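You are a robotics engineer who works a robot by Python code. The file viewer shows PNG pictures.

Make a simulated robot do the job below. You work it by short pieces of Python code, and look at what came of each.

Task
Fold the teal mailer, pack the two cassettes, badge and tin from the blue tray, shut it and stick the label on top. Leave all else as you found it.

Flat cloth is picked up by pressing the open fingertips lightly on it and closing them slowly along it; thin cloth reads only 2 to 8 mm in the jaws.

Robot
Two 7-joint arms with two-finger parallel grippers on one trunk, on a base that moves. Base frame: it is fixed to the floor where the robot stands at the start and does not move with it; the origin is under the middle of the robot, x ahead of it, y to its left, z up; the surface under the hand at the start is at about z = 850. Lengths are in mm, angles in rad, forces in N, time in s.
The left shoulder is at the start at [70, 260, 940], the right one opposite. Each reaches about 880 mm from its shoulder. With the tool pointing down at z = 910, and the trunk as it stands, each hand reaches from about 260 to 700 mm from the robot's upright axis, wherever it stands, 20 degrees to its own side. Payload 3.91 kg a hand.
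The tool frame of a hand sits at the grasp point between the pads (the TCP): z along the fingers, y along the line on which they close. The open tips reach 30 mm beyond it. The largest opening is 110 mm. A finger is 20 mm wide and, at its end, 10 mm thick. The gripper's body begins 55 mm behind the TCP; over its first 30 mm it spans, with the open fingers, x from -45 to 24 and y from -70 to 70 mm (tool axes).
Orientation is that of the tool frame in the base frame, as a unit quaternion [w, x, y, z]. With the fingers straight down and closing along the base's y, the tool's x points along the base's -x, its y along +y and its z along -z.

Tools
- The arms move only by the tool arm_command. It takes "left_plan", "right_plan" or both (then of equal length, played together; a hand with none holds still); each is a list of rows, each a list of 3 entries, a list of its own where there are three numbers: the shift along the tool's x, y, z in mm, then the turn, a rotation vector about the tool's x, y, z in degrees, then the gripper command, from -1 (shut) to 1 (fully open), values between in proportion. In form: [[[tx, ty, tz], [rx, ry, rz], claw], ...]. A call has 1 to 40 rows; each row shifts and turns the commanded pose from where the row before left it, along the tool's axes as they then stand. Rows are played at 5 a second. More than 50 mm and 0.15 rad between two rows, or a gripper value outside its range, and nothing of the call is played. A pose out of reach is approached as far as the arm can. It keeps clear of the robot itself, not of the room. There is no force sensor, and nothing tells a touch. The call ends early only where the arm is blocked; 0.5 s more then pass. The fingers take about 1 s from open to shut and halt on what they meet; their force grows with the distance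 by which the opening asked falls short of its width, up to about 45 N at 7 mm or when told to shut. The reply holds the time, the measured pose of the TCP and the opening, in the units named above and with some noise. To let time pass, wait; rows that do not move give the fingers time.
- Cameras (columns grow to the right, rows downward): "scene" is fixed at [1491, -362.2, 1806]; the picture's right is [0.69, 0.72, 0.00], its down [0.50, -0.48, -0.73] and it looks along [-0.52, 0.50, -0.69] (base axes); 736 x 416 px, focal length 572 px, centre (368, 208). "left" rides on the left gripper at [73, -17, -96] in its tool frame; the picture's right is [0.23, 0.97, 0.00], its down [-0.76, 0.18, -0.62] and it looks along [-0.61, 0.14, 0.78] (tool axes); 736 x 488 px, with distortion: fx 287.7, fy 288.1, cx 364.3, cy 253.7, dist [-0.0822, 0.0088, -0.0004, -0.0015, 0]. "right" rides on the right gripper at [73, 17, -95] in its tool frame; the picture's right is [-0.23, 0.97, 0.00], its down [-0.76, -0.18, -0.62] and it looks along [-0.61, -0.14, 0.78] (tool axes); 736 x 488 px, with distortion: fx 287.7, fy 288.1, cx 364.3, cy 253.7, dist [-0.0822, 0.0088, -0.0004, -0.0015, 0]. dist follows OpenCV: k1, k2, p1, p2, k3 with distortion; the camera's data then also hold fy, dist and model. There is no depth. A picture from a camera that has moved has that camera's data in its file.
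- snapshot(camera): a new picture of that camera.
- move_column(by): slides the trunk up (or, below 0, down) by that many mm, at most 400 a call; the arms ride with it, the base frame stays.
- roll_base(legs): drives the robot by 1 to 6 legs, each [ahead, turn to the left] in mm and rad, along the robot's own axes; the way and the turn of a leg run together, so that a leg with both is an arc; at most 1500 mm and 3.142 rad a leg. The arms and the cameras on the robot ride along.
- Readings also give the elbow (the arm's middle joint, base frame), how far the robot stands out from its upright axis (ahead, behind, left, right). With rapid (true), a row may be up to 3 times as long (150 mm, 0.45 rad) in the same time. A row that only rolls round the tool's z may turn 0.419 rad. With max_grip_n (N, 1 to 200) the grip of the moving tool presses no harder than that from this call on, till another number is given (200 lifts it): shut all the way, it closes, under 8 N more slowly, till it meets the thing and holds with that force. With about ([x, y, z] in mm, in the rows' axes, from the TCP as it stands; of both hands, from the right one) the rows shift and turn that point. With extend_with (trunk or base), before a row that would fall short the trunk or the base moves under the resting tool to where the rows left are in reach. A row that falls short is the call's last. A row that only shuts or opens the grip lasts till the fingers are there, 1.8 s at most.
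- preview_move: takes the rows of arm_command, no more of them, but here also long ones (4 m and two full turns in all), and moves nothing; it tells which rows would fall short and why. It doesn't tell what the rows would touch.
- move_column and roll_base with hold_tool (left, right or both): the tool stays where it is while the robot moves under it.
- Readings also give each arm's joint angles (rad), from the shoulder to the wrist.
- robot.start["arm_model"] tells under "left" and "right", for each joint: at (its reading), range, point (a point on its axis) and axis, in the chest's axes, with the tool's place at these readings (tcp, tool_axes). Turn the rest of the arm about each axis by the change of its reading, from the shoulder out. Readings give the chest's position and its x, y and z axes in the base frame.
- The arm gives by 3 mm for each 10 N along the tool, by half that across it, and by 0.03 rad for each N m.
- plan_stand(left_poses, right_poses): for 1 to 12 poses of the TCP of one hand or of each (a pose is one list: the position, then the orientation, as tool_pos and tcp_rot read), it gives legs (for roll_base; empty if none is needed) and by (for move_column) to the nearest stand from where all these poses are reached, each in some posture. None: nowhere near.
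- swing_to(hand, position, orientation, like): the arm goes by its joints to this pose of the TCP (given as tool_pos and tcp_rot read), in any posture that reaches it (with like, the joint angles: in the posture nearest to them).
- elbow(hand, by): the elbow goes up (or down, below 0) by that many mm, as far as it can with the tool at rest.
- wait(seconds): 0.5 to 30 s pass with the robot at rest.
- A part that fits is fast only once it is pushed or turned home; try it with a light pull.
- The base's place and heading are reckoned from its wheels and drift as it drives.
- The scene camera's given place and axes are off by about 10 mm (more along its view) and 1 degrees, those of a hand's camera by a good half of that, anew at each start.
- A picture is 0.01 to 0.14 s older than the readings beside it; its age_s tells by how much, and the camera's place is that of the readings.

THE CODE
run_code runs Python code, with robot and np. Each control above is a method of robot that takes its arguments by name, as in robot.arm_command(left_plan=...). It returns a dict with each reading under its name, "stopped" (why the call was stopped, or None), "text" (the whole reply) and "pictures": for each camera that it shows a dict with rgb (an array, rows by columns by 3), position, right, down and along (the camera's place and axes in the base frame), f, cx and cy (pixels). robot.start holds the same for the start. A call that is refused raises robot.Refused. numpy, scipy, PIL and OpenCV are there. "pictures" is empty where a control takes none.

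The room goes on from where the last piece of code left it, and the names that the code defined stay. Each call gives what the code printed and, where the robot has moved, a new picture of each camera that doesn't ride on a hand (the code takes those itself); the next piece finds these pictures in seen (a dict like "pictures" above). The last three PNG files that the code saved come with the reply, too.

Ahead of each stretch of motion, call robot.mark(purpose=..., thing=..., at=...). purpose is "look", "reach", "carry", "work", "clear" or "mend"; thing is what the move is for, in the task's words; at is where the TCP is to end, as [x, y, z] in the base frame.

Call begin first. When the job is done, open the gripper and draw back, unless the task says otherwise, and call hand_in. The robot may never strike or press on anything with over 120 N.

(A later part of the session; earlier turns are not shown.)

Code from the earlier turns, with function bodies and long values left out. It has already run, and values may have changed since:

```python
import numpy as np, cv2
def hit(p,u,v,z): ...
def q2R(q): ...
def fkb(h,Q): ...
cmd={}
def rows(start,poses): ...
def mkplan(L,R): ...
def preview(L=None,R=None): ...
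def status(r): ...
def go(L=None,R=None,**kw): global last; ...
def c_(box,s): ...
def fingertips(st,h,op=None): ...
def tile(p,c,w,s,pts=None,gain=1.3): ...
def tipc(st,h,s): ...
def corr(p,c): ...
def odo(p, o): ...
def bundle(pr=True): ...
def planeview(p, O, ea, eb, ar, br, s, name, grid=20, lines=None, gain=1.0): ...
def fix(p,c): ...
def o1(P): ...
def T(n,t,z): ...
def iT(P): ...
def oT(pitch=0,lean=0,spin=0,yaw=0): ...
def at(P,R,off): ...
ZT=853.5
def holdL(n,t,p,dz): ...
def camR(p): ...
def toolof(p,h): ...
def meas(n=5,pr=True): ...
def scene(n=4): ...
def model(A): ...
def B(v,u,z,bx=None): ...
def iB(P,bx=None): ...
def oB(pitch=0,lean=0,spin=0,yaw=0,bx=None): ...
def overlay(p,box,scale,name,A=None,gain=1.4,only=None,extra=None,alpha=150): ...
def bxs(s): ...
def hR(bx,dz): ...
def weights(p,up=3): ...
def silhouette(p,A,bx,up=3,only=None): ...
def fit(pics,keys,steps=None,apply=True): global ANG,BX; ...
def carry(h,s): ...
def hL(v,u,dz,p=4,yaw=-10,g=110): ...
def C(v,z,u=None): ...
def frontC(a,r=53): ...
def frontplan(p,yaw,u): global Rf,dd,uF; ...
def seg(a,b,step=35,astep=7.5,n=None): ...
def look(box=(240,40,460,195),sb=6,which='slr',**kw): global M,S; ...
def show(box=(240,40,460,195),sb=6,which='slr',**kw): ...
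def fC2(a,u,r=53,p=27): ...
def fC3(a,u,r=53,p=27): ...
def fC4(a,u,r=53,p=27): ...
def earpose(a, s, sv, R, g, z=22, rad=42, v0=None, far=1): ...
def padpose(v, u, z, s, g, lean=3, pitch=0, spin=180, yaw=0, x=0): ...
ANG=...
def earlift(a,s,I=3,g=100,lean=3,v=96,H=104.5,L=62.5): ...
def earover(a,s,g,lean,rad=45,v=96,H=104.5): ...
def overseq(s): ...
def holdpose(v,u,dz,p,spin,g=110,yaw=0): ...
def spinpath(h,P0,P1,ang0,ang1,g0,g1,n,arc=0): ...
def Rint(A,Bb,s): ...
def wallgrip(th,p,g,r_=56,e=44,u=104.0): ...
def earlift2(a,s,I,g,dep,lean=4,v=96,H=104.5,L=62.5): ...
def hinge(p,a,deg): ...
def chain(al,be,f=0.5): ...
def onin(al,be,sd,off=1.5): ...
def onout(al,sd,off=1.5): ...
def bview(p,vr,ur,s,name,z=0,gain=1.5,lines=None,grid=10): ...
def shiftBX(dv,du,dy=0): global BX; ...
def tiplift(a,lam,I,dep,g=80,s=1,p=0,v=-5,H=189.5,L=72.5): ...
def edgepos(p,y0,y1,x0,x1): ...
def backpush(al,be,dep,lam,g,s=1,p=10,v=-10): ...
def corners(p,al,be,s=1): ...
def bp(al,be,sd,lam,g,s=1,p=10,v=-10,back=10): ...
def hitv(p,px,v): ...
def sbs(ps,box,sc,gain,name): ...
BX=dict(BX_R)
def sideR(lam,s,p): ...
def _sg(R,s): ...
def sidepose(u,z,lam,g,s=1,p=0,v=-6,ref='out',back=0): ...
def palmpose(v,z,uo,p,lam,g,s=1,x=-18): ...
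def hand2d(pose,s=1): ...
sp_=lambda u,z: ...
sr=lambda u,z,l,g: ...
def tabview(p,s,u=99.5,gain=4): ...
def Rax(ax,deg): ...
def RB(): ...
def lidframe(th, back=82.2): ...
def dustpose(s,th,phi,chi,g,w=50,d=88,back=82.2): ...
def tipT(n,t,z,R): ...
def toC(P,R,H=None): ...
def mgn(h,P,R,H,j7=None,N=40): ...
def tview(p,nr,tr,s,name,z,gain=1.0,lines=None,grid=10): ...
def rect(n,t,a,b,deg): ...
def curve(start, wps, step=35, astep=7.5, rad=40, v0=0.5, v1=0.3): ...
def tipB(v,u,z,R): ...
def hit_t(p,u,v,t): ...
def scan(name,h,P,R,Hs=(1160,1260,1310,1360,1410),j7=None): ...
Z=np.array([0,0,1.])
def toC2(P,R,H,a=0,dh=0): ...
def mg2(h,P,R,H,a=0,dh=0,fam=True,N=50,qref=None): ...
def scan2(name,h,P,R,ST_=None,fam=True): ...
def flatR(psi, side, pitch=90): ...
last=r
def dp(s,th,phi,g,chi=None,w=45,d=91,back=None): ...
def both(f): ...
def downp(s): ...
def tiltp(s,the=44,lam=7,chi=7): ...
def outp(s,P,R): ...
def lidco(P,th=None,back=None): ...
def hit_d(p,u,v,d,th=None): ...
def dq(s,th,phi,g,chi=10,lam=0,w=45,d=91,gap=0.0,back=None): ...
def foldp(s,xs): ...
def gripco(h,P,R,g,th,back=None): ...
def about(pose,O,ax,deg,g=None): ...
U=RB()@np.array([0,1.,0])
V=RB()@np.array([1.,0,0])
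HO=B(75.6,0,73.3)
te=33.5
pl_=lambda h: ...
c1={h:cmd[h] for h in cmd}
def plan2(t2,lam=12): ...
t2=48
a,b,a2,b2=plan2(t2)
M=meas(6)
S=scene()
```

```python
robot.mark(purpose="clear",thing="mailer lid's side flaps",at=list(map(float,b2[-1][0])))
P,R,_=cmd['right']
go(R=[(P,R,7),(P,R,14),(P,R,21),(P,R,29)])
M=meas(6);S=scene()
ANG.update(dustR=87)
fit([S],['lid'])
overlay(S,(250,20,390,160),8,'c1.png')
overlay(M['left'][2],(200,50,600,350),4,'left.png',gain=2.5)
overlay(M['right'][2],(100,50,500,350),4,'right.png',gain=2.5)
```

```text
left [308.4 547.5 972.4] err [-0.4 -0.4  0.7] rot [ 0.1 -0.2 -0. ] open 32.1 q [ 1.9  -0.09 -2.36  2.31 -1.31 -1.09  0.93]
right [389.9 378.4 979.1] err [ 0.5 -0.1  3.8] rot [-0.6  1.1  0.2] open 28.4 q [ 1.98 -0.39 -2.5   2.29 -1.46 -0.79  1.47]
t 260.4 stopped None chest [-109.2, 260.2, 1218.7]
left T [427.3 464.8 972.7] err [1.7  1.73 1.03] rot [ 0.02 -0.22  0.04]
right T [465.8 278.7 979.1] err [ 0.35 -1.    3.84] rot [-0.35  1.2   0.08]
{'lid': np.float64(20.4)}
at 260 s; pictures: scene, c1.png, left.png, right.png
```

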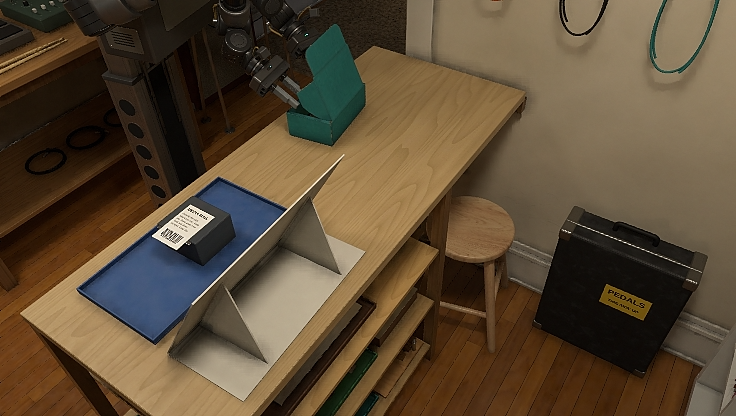

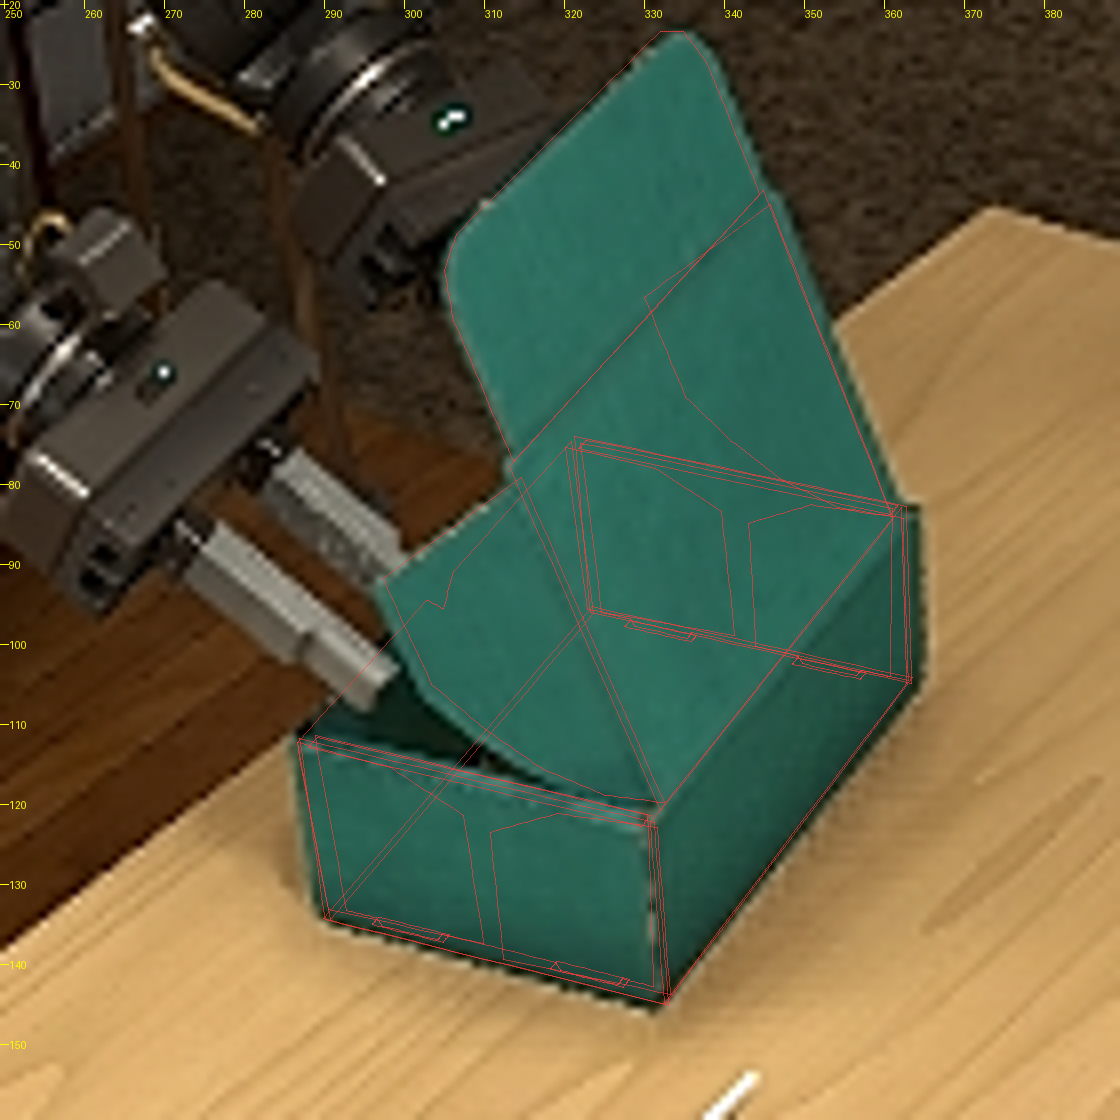

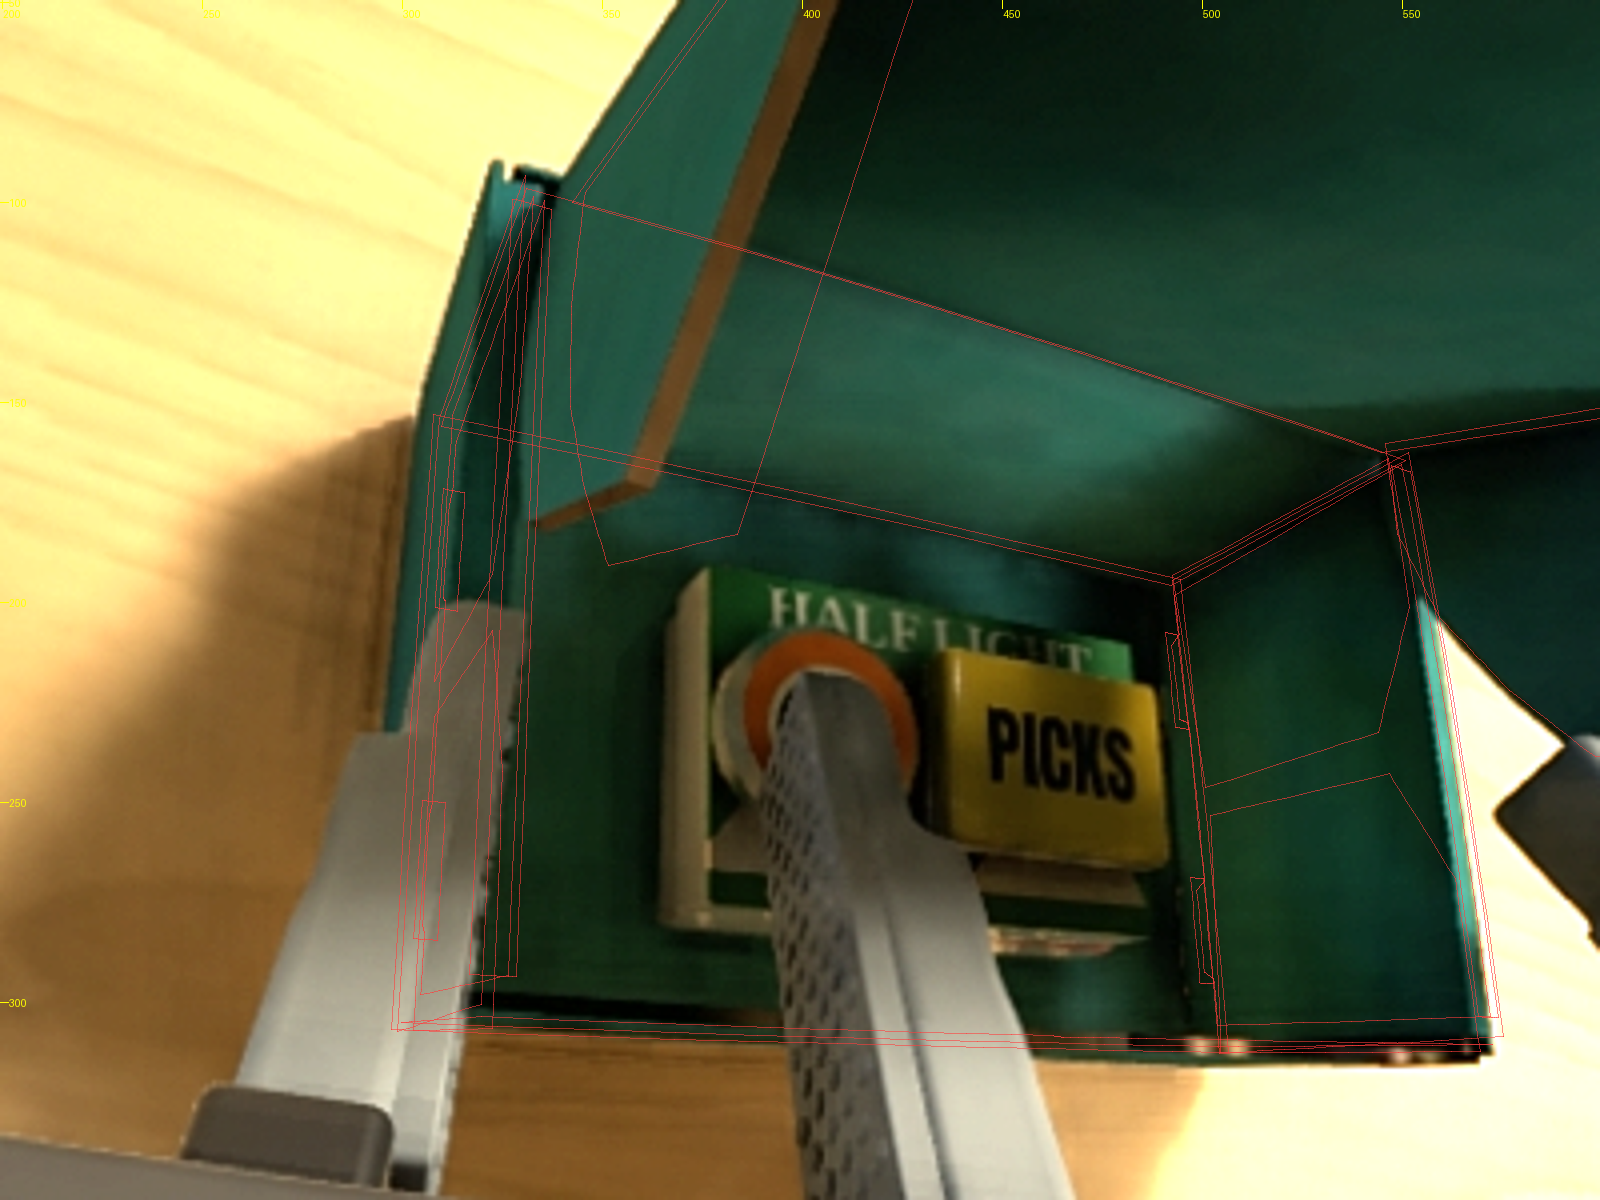

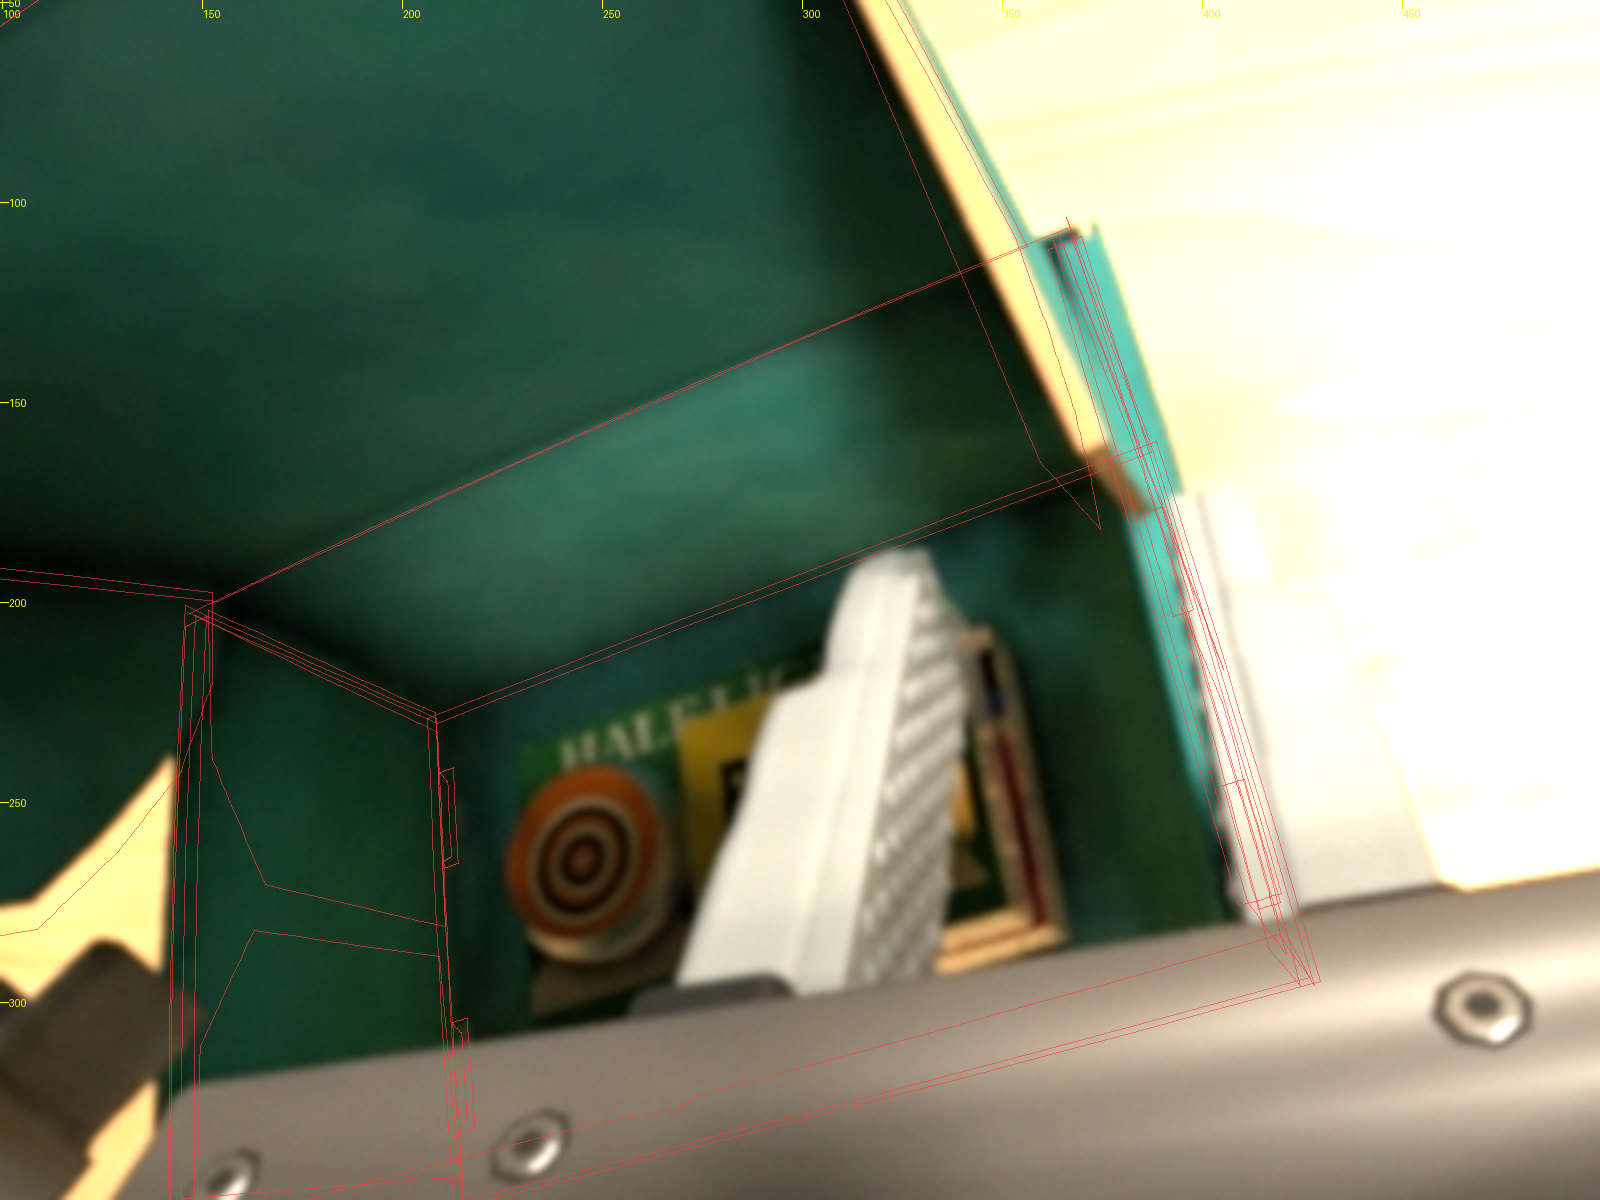

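```python
ANG.update(dustL=85,dustR=84.5)
fit([S,M['left'][2],M['right'][2]],['n','t','yaw','lid'],apply=False)
pL=M['left'][2];pR=M['right'][2]
print('wall L',iB(hit(pL,323,89.5,ZT+74.5)).round(1),'front-right from L',iB(hit(pL,571,312,ZT+73)).round(1),'front',iB(hit(pL,400,309.5,ZT+73)).round(1),'R',iB(hit(pR,373.5,105,ZT+74.5)).round(1),iB(hit(pR,368,106,ZT+74.5)).round(1))
def boxpts(A,step=5,only=None):
    out=[];nm=[]
    for n,pts in model(A).items():
        if n.startswith('slot') or n[:2] in('ef','eb') or (only and not any(n.startswith(o) for o in only)): continue
        o=pts[0];e1=pts[1]-o;e1/=np.linalg.norm(e1);nn=np.cross(e1,pts[-1]-o);
        if np.linalg.norm(nn)<1e-6: nn=np.cross(e1,pts[2]-o)
        nn/=np.linalg.norm(nn);e2=np.cross(nn,e1);q=np.c_[(pts-o)@e1,(pts-o)@e2].astype('float32')
        g=[(x,y) for x in np.arange(q[:,0].min(),q[:,0].max(),step) for y in np.arange(q[:,1].min(),q[:,1].max(),step) if cv2.pointPolygonTest(q,(float(x),float(y)),False)>=0]
        e=np.vstack([np.linspace(a,b,max(2,int(np.linalg.norm(b-a)/3))) for a,b in zip(q,np.roll(q,-1,0))])
        g=np.vstack([np.array(g).reshape(-1,2),e]);X=o+g[:,:1]*e1+g[:,1:]*e2;out.append(X);nm+=[n]*len(X)
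    return np.vstack(out),np.array(nm)
def handboxes(h,g):
    cy=-17 if h=='left' else 17;b={}
    for s,k in((1,'f+'),(-1,'f-')):
        y=sorted([s*g/2,s*(g/2+10)]);b[k]=((-10,y[0],5),(10,y[1],30));y=sorted([s*g/2,s*(g/2+15)]);b[k+'u']=((-11,y[0],-55),(11,y[1],5))
    b['palm']=((-24,-70,-105),(24,70,-55));b['bulge']=((-45,-22,-100),(0,22,-55));b['cam']=((24,cy-24,-125),(95,cy+24,-75));b['wrist']=((-48,-48,-260),(48,48,-105))
    return b
def clear(h,pose,pts,skip=()):
    X,nm=pts;P,R,g=pose;Q=(X@RB().T+B(0,0,0)-P)@R;best=(1e9,'','')
    for k,(lo,hi) in handboxes(h,g).items():
        if k in skip: continue
        d=np.maximum(np.array(lo)-Q,Q-np.array(hi));dd=np.linalg.norm(np.maximum(d,0),axis=1)+np.minimum(d.max(1),0);i=dd.argmin()
        if dd[i]<best[0]: best=(round(float(dd[i]),1),k,str(nm[i]))
    return best
PT=boxpts(ANG);print(len(PT[0]))
for h in cmd: print(h,clear(h,cmd[h],PT),iB(cmd[h][0]+cmd[h][1]@[0,0,30]).round(1))
print(BX,ANG)
```

```text
{'n': np.float64(500.7), 't': np.float64(382.3), 'yaw': np.float64(8.6), 'lid': np.float64(21.1)}
wall L [ 68.4 110.8  74.5] front-right from L [ -69.7 -101.5   73. ] front [-70.2  57.1  73. ] R [  63.4 -110.2   74.5] [  64.4 -106.3   74.5]
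8044
left (8.5, 'f-', 'dustL') [-31.9  90.1 100.8]
right (6.4, 'f+', 'dustR') [-25.4 -92.1 105.8]
{'n': 498.2393130717782, 't': 378.97847340810534, 'yaw': 10.778627896697596} {'front': 87.42637063198981, 'efL': 90, 'efR': 89, 'ebR': 87, 'ebL': 90, 'back': 90, 'lid': 20.428125, 'inL': 180, 'outL': 90, 'inR': 180, 'outR': 90, 'dustL': 85, 'dustR': 84.5}
at 260 s; pictures: none, as the robot has not moved
```

```python
shiftBX(-0.5,0.3,-0.9);ANG['lid']=20.8
HV,HZ=66.7,73.8
def dirv(a): a=np.radians(a);return np.array([-np.sin(a),np.cos(a)])
def inn(a): a=np.radians(a);return np.array([-np.cos(a),-np.sin(a)])
def fromE(h,E,p,g,u,far=False):
    R=oB(p,0,90 if h=='right' else 270);y=np.array([np.cos(np.radians(p)),np.sin(np.radians(p))]);c=E+y*g/2*(-1 if far else 1)
    return (tipB(c[0],u,c[1],R),R,g)
def tuckE(th,be,p,r0=63,gap=0,rE=None):
    K=np.array([HV,HZ])+129*dirv(th);ps=th+be;al=ps-p;e,n=dirv(ps),inn(ps)
    y=np.array([np.cos(np.radians(p)),np.sin(np.radians(p))]);z=np.array([np.sin(np.radians(p)),-np.cos(np.radians(p))])
    if al<=90: return K+e*(r0-5*np.radians(al))-n*(1.3+5+gap)+5*y+5*z
    return K+e*(r0-12.85 if rE is None else rE)-n*(1.3+gap)
def tuckpose(h,th,be,p,g,u,**k): return fromE(h,tuckE(th,be,p,**k),p,g,u)
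def interp(keys,ns):
    out=[]
    for a,b,n in zip(keys[:-1],keys[1:],ns): out+=[tuple(x+(y-x)*k/n for x,y in zip(a,b)) for k in range(1,n+1)]
    return out
K1=[(20.8,0,12,60),(32,7,10,76),(48,15,7,100),(64,21,5,100),(73,26,6,100)]
K2=[(73,26,6,100),(77,34,9,100),(78,46,14,100),(76,59,20,96),(71,71,23,84)]
K3=[(71,71,23,84),(63,83,24,72),(56,93,24,64),(53,101,24,64),(53,108,24,64)]
K4=[(53,108,24,64),(58,107.5,24,64),(63,106.5,24,64)]
for k in [K1[0]]+K1[1:]+K2[1:]+K3[1:]+K4[1:]:
    A=dict(ANG,lid=k[0],tuck=k[1]);po=tuckpose('right',*k,-20)
    print(k,'E',tuckE(*k[:3]).round(0),'far',clear('right',po,boxpts(A,6),skip=('f-','f-u')),'near-wall',clear('right',po,boxpts(A,6,('front',))))
def stop(h,gap,u,p=4,z=38,g=100):
    R=oB(p,0,180);v=68.0+gap+10/np.cos(np.radians(p))+(74-z)*np.tan(np.radians(p));return (tipB(v,u,z,R),R,g)
for th in (40,45,50,53): print(th,clear('left',stop('left',3,30),boxpts(dict(ANG,lid=th,tuck=0),6,('lid','dust'))))
for h,s in(('right',-1),('left',1)):
    print(h,[round(mg2(h,*tuckpose(h,*k,s*20)[:2],1220)[0],2) for k in K1+K2[1:]+K3[1:]+K4[1:]],'stop',[round(mg2(h,*stop(h,0,s*30,p)[:2],1220)[0],2) for p in(0,4,8)])
```

```text
{'n': 497.69203006417166, 't': 379.17967308401256, 'yaw': 9.878627896697596}
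(20.8, 0, 12, 60) E [ 11. 251.] far (2.1, 'f+', 'tuck') near-wall (189.7, 'f+', 'front')
(32, 7, 10, 76) E [-29. 230.] far (1.0, 'f+', 'tuck') near-wall (158.9, 'f+', 'front')
(48, 15, 7, 100) E [-73. 188.] far (1.2, 'f+', 'tuck') near-wall (115.1, 'f+', 'front')
(64, 21, 5, 100) E [-99. 137.] far (2.2, 'f+', 'tuck') near-wall (71.5, 'f+', 'front')
(73, 26, 6, 100) E [-106.  105.] far (2.9, 'f+', 'tuck') near-wall (50.0, 'f+', 'front')
(77, 34, 9, 100) E [-106.   86.] far (3.2, 'f+', 'tuck') near-wall (40.2, 'f+', 'front')
(78, 46, 14, 100) E [-102.   74.] far (3.4, 'f+', 'tuck') near-wall (33.3, 'f+', 'front')
(76, 59, 20, 96) E [-95.  70.] far (3.5, 'f+', 'tuck') near-wall (26.4, 'f+', 'front')
(71, 71, 23, 84) E [-87.  77.] far (3.5, 'f+', 'tuck') near-wall (19.3, 'f+', 'front')
(63, 83, 24, 72) E [-77.  92.] far (3.6, 'f+', 'tuck') near-wall (21.2, 'f+', 'front')
(56, 93, 24, 64) E [-67. 104.] far (3.6, 'f+', 'tuck') near-wall (28.4, 'f+', 'front')
(53, 101, 24, 64) E [-59. 107.] far (3.6, 'f+', 'tuck') near-wall (30.6, 'f+', 'front')
(53, 108, 24, 64) E [-54. 104.] far (3.6, 'f+', 'tuck') near-wall (28.6, 'f+', 'front')
(58, 107.5, 24, 64) E [-57.  94.] far (3.6, 'f+', 'tuck') near-wall (17.8, 'f+', 'front')
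(63, 106.5, 24, 64) E [-59.  83.] far (3.6, 'f+', 'tuck') near-wall (7.0, 'f+', 'front')
40 (4.5, 'f+u', 'lid')
45 (4.4, 'f+u', 'lid')
50 (4.3, 'f+u', 'lid')
53 (4.3, 'f-u', 'lid')
right [np.float64(0.37), np.float64(0.4), np.float64(0.42), np.float64(0.43), np.float64(0.42), np.float64(0.41), np.float64(0.38), np.float64(0.37), np.float64(0.35), np.float64(0.35), np.float64(0.37), np.float64(0.36), np.float64(0.38), np.float64(0.37), np.float64(0.36)] stop [np.float64(0.28), np.float64(0.32), np.float64(0.35)]
left [np.float64(0.32), np.float64(0.34), np.float64(0.37), np.float64(0.38), np.float64(0.38), np.float64(0.38), np.float64(0.37), np.float64(0.35), np.float64(0.33), np.float64(0.33), np.float64(0.34), np.float64(0.35), np.float64(0.35), np.float64(0.35), np.float64(0.34)] stop [np.float64(0.17), np.float64(0.23), np.float64(0.28)]
at 260 s; pictures: none, as the robot has not moved
```

```python
UR,UL=-20,30
for k in [K1[0]]+K1[1:]+K2[1:]+K3[1:]+K4[1:]:
    print(k,clear('right',tuckpose('right',*k,UR),boxpts(dict(ANG,lid=k[0],tuck=k[1]),6),skip=('f+','f+u')))
PT=boxpts(ANG)
def wp(v,u,z,p,spin,g,lean=0,rad=None):
    R=oB(p,lean,spin);return (tipB(v,u,z,R),R,g)+(() if rad is None else (rad,))
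pre=tuckpose('right',20.8,0,12,60,UR,gap=6)
exR=curve(cmd['right'],[wp(-50,-102,140,42,168,36,rad=25),wp(-55,-85,220,26,125,44,rad=50),wp(0,-35,305,14,95,56,rad=40),(pre[0]+Z*25+V*8,pre[1],60,15),pre],step=35,astep=8)
exL=curve(cmd['left'],[wp(-55,105,135,40,180,40,lean=-8,rad=25),wp(-45,200,170,22,180,70,lean=-4,rad=60),wp(70,205,160,6,180,100)],step=30,astep=6)
print(len(exR),len(exL))
for x in exR: print('R',iB(x[0]+x[1]@[0,0,30]).round(0),clear('right',x,PT))
for x in exL: print('L',iB(x[0]+x[1]@[0,0,30]).round(0),clear('left',x,PT))
preview(exL,exR)
```

```text
(20.8, 0, 12, 60) (71.3, 'f-', 'tuck')
(32, 7, 10, 76) (76.2, 'f-', 'tuck')
(48, 15, 7, 100) (68.5, 'f-', 'lid')
(64, 21, 5, 100) (37.1, 'f-', 'lid')
(73, 26, 6, 100) (19.8, 'f-', 'lid')
(77, 34, 9, 100) (12.0, 'f-', 'lid')
(78, 46, 14, 100) (10.6, 'f-', 'lid')
(76, 59, 20, 96) (13.0, 'f-', 'lid')
(71, 71, 23, 84) (10.7, 'f-', 'lid')
(63, 83, 24, 72) (7.9, 'f-', 'lid')
(56, 93, 24, 64) (6.1, 'f-', 'lid')
(53, 101, 24, 64) (8.0, 'f-', 'lid')
(53, 108, 24, 64) (9.4, 'f-', 'lid')
(58, 107.5, 24, 64) (6.5, 'f-', 'lid')
(63, 106.5, 24, 64) (3.6, 'f-', 'lid')
16 11
R [-31. -96. 116.] (11.0, 'f+', 'dustR')
R [-42. -99. 131.] (17.7, 'f-', 'dustR')
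R [ -49. -100.  147.] (22.5, 'f-', 'dustR')
R [-51. -98. 161.] (31.1, 'f-', 'dustR')
R [-52. -95. 174.] (39.4, 'f-', 'dustR')
R [-53. -92. 188.] (43.6, 'f-', 'tuck')
R [-52. -88. 202.] (34.9, 'f-u', 'tuck')
R [-49. -83. 217.] (23.4, 'f-u', 'tuck')
R [-44. -76. 233.] (11.6, 'f-', 'tuck')
R [-34. -67. 251.] (4.1, 'f-', 'tuck')
R [-22. -55. 271.] (20.1, 'f-', 'tuck')
R [ -7. -43. 290.] (35.7, 'f+', 'tuck')
R [ 19. -30. 297.] (31.9, 'f+', 'tuck')
R [ 44. -22. 287.] (23.1, 'f+', 'tuck')
R [ 49. -20. 271.] (15.8, 'f+', 'tuck')
R [ 46. -20. 259.] (8.1, 'f+', 'tuck')
L [-38.  93. 110.] (13.8, 'f-', 'dustL')
L [-47. 100. 123.] (22.3, 'f-', 'dustL')
L [-52. 114. 136.] (16.7, 'f+', 'dustL')
L [-51. 139. 147.] (19.7, 'f+', 'dustL')
L [-47. 166. 157.] (34.6, 'f+', 'dustL')
L [-33. 188. 164.] (47.4, 'f+', 'dustL')
L [ -9. 200. 166.] (46.6, 'palm', 'tuck')
L [ 19. 203. 164.] (43.4, 'palm', 'tuck')
L [ 43. 204. 162.] (42.3, 'palm', 'tuck')
L [ 60. 205. 161.] (47.4, 'palm', 'tuck')
L [ 70. 205. 160.] (53.0, 'f+u', 'lid')
every row is in reach
at 260 s; pictures: scene
```

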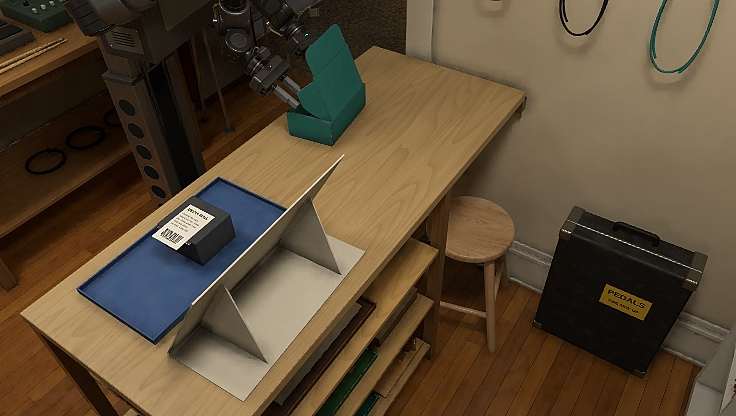

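```python
exR=curve(cmd['right'],[wp(-50,-102,140,42,168,36,rad=25),wp(-62,-82,255,25,122,44,rad=40),wp(0,-35,308,14,95,56,rad=35),(pre[0]+Z*25+V*8,pre[1],60,15),pre],step=35,astep=8)
print(len(exR),min(clear('right',x,PT)[0] for x in exR[1:-1]))
ph1=[tuckpose('right',*k,UR) for k in [K1[0]]+interp(K1,[3,3,3,2])]
th1=[K1[0]]+interp(K1,[3,3,3,2])
inL=curve(exL[-1],[wp(100,110,120,7,180,100,rad=40),wp(97,UL+5,85,5,180,100,rad=25),stop('left',8,UL)],step=28)
inL=[exL[-1]]*(len(ph1)-len(inL))+inL;print(len(ph1),len(inL))
for k,x in zip(th1,inL): print(round(k[0]),iB(x[0]+x[1]@[0,0,30]).round(0),clear('left',x,boxpts(dict(ANG,lid=k[0],tuck=k[1]),7)))
ph2=[tuckpose('right',*k,UR) for k in interp(K2,[1,1,1,1])+interp(K3,[1,1,1,1])+interp(K4,[1,1])]
Lall=exL+[exL[-1]]*(len(exR)-len(exL))+inL+[stop('left',0,UL)]*len(ph2);Rall=exR+ph1+ph2
print(len(Lall),len(Rall));preview(Lall,Rall);
```

```text
16 15.9
12 12
21 [ 70. 205. 160.] (53.0, 'f+u', 'lid')
25 [ 70. 205. 160.] (57.0, 'f+', 'lid')
28 [ 75. 189. 153.] (49.2, 'f+', 'dustL')
32 [ 82. 166. 144.] (42.6, 'f+', 'dustL')
37 [ 90. 141. 133.] (46.3, 'f+', 'dustL')
43 [ 96. 117. 123.] (47.8, 'f+', 'lid')
48 [ 98.  92. 111.] (43.2, 'f+', 'lid')
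53 [ 98.  67. 100.] (34.1, 'f+', 'back')
59 [97. 43. 86.] (22.4, 'f-', 'outL')
64 [93. 33. 64.] (16.4, 'f+', 'lid')
68 [90. 31. 48.] (11.4, 'f-u', 'lid')
73 [89. 30. 38.] (8.8, 'f+u', 'lid')
38 38
every row is in reach
at 260 s; pictures: scene
```

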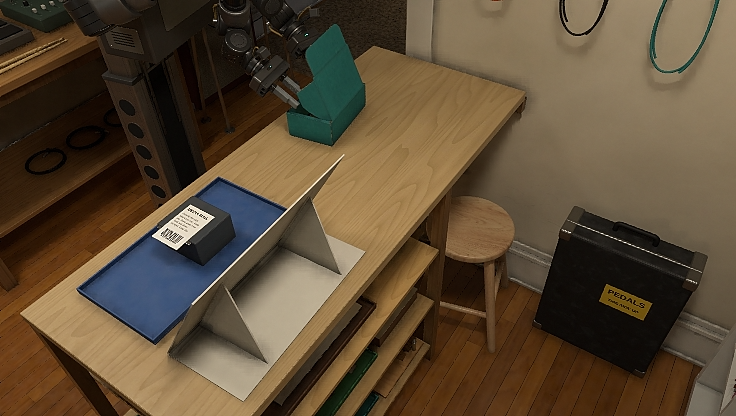

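```python
robot.mark(purpose="reach",thing="mailer lid's tuck flap",at=list(map(float,pre[0])))
go(exL,exR)
M=meas(6);S=scene()
fit([S,M['left'][2],M['right'][2]],['n','t','yaw','lid'],apply=False)
overlay(S,(250,0,410,160),7,'c1.png')
overlay(M['left'][2],(300,0,736,400),3,'left.png',gain=1.8)
overlay(M['right'][2],(150,0,600,330),3,'right.png',gain=1.8)
```

```text
left [ 379.4  698.1 1043.4] err [0.1 0.6 0.1] rot [-0.1 -0.3 -0.1] open 99.7 q [ 2.03  0.27 -2.19  1.41 -1.1   0.41 -0.47]
right [ 445.4  482.9 1142.4] err [3.3 3.2 0.2] rot [-0.5  1.2 -0.1] open 59.7 q [ 2.2  -0.04 -2.09  1.33 -1.16  0.55  1.41]
t 264.7 stopped None chest [-107.8, 260.3, 1219.7]
left T [ 528.5  594.8 1043.7] err [0.14 2.24 0.34] rot [-0.09 -0.19  0.05]
right T [ 542.7  368.3 1142.5] err [2.86 2.05 0.35] rot [-0.17  1.49 -0.06]
{'n': np.float64(497.6), 't': np.float64(381.8), 'yaw': np.float64(9.0), 'lid': np.float64(20.2)}
at 265 s; pictures: scene, c1.png, left.png, right.png
```

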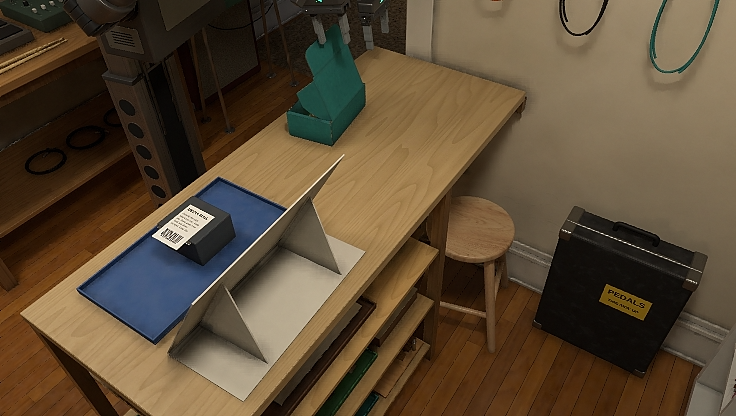

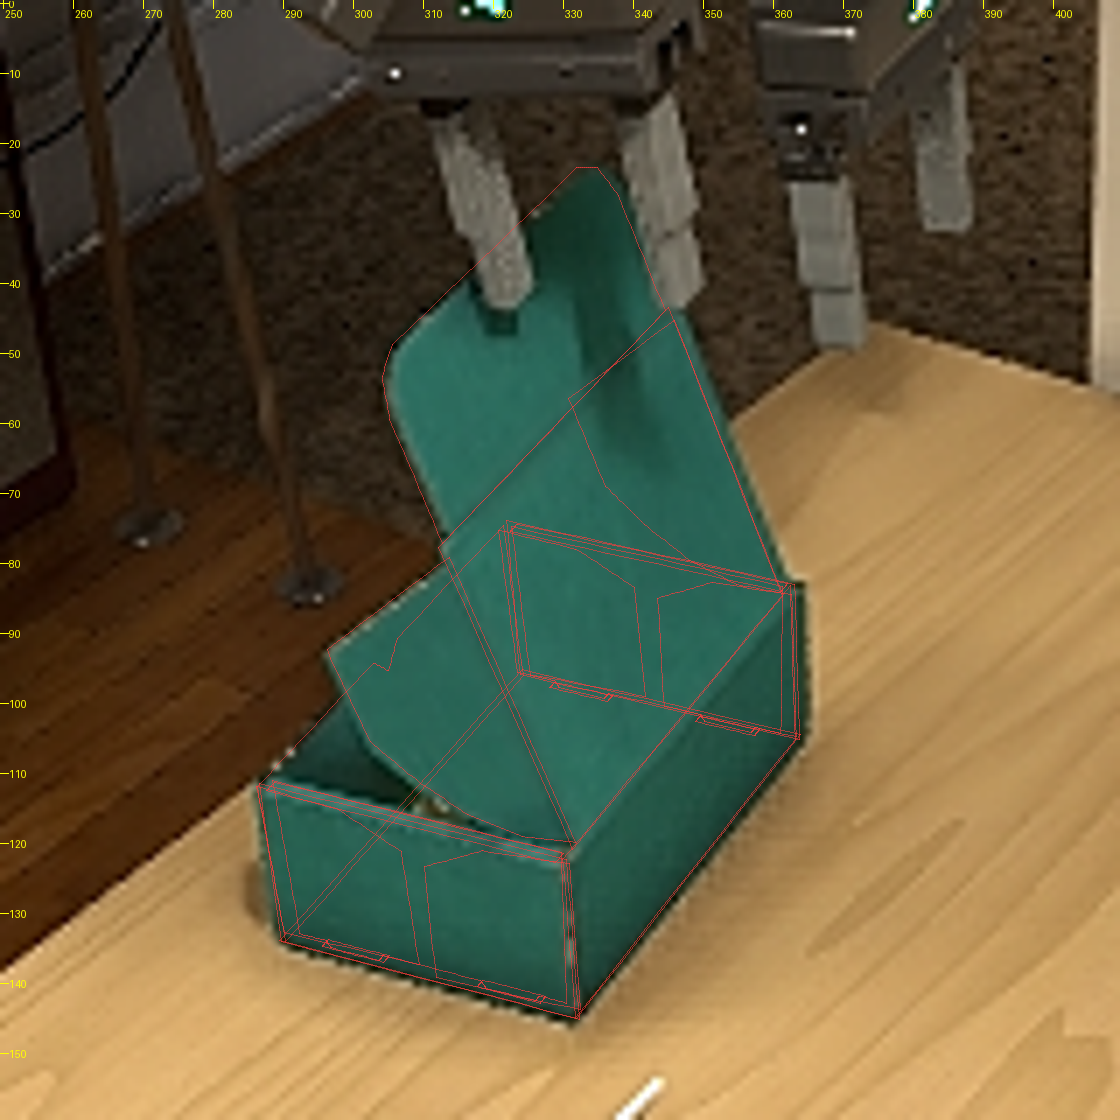

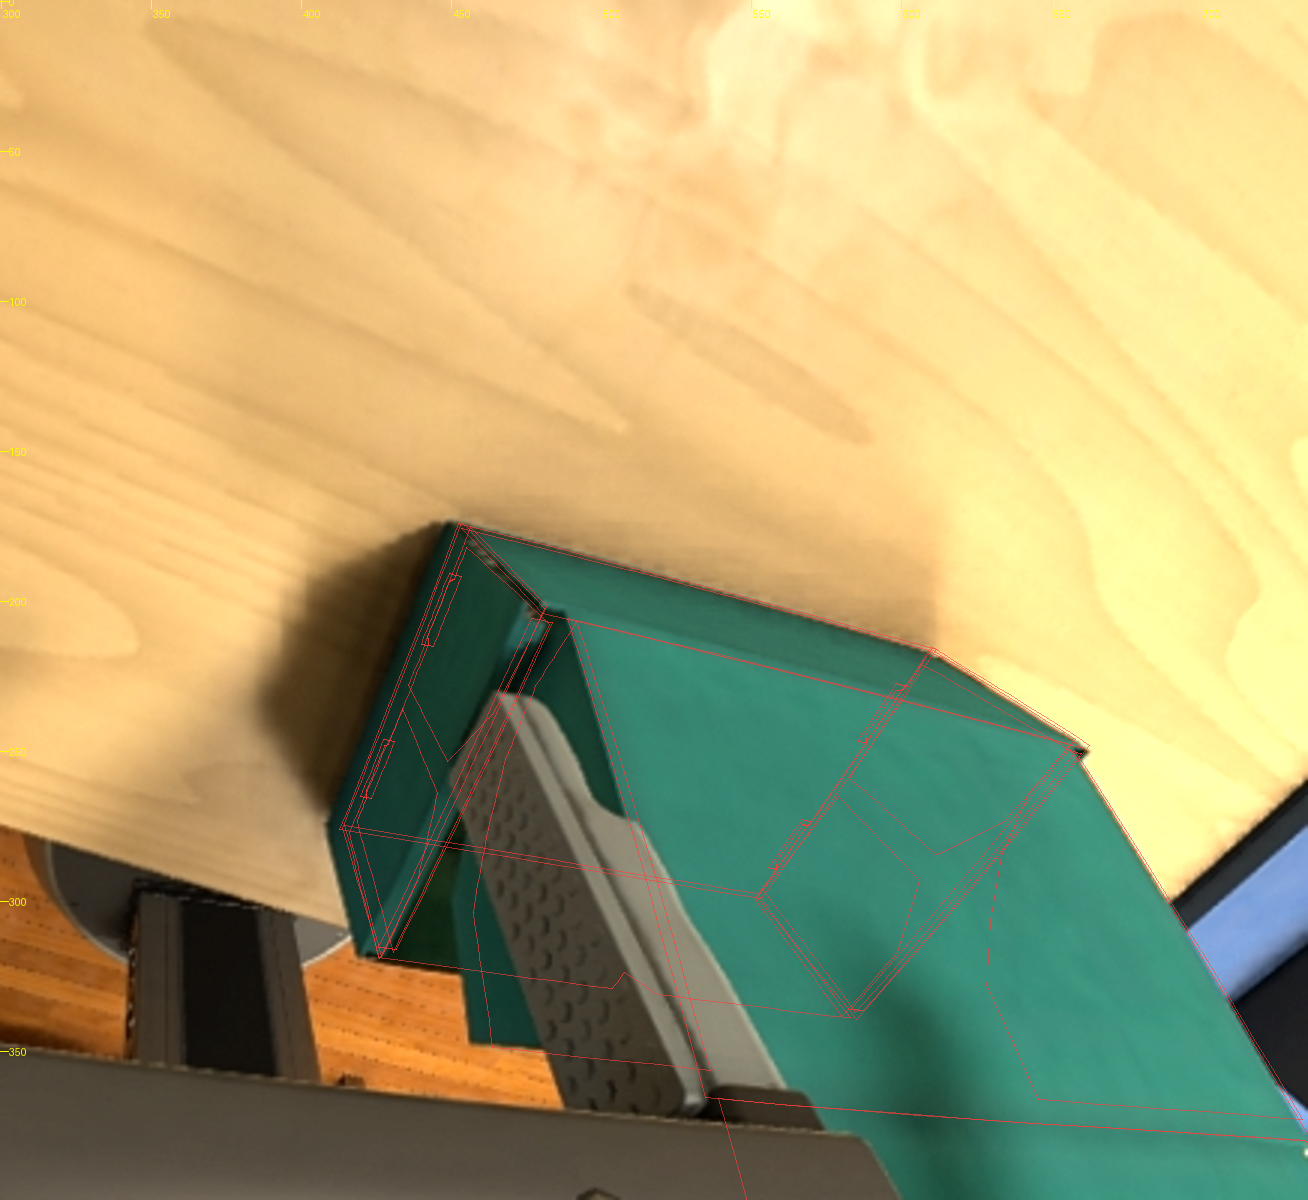

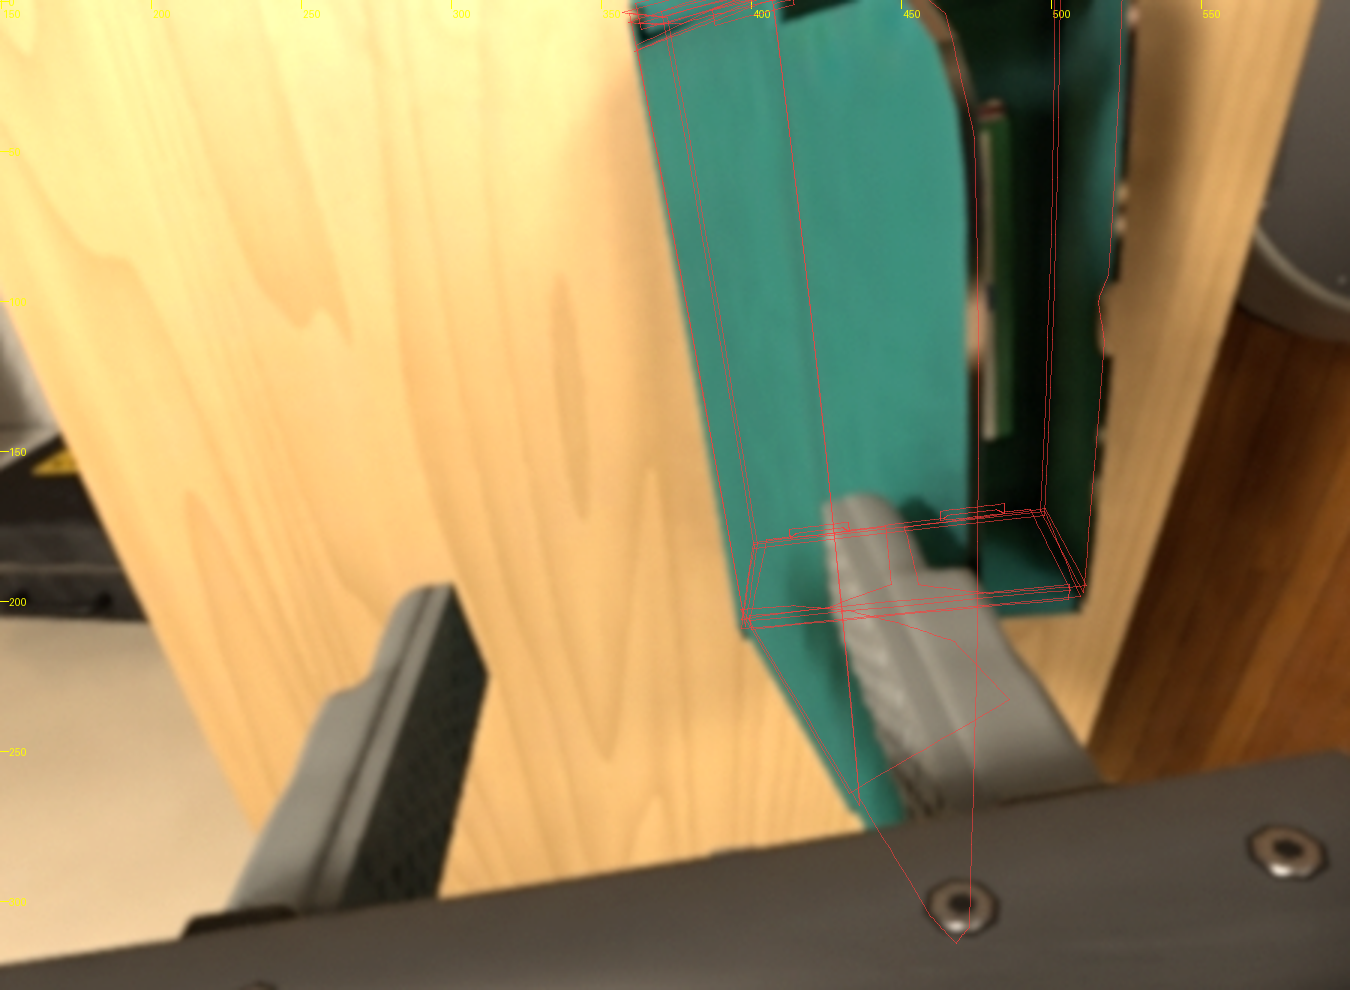

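```python
Pm=(M['right'][0]+np.array(last['right_tool_pos']))/2;Rm=Rint(M['right'][1],q2R(last['right_tcp_rot']),0.5)
cmd['right']=(Pm,Rm,60)
BX.update(n=497.4,t=380.6,yaw=9.5);ANG['lid']=20.4
U=RB()@np.array([0,1.,0]);V=RB()@np.array([1.,0,0])
K1[0]=(20.4,0,12,60)
th1=[K1[0]]+interp(K1,[3,3,3,2]);ph1=[tuckpose('right',*k,UR) for k in th1]
inL=curve(cmd['left'],[wp(100,110,120,7,180,100,rad=40),wp(97,UL+5,85,5,180,100,rad=25),stop('left',7,UL)],step=28)
inL=[cmd['left']]*(len(ph1)-len(inL))+inL
pv=preview(inL,ph1)
if 'every row is in reach' in pv['text']:
    robot.mark(purpose="work",thing="mailer lid's tuck flap",at=list(map(float,ph1[-1][0])))
    go(inL,ph1)
    M=meas(6);S=scene();ANG.update(lid=73,tuck=26,dustL=87,dustR=87)
    overlay(S,(240,20,400,160),7,'c1.png')
    overlay(M['left'][2],(100,50,700,380),2,'left.png',gain=1.8)
    overlay(M['right'][2],(100,0,650,330),3,'right.png',gain=1.8)
```

```text
every row is in reach
left [465.4 544.9 923.1] err [0.6 0.3 1.7] rot [ 0.2 -0.3  0.1] open 99.7 q [ 1.73 -0.2  -2.25  0.9  -1.03  0.48 -0.4 ]
right [350.4 441.9 994.3] err [ 0.4 -0.6  0.8] rot [-0.3  0.2  0.2] open 100.3 q [ 1.98  0.02 -2.03  1.78 -1.08  0.21  1.78]
t 268.0 stopped None chest [-108.2, 258.8, 1220.9]
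left T [578.2 425.2 923.6] err [1.43 0.88 2.14] rot [ 0.17 -0.28  0.07]
right T [442.3 351.  994.5] err [ 0.6  -0.04  0.93] rot [-0.36  0.1   0.22]
at 268 s; pictures: scene, c1.png, left.png, right.png
```

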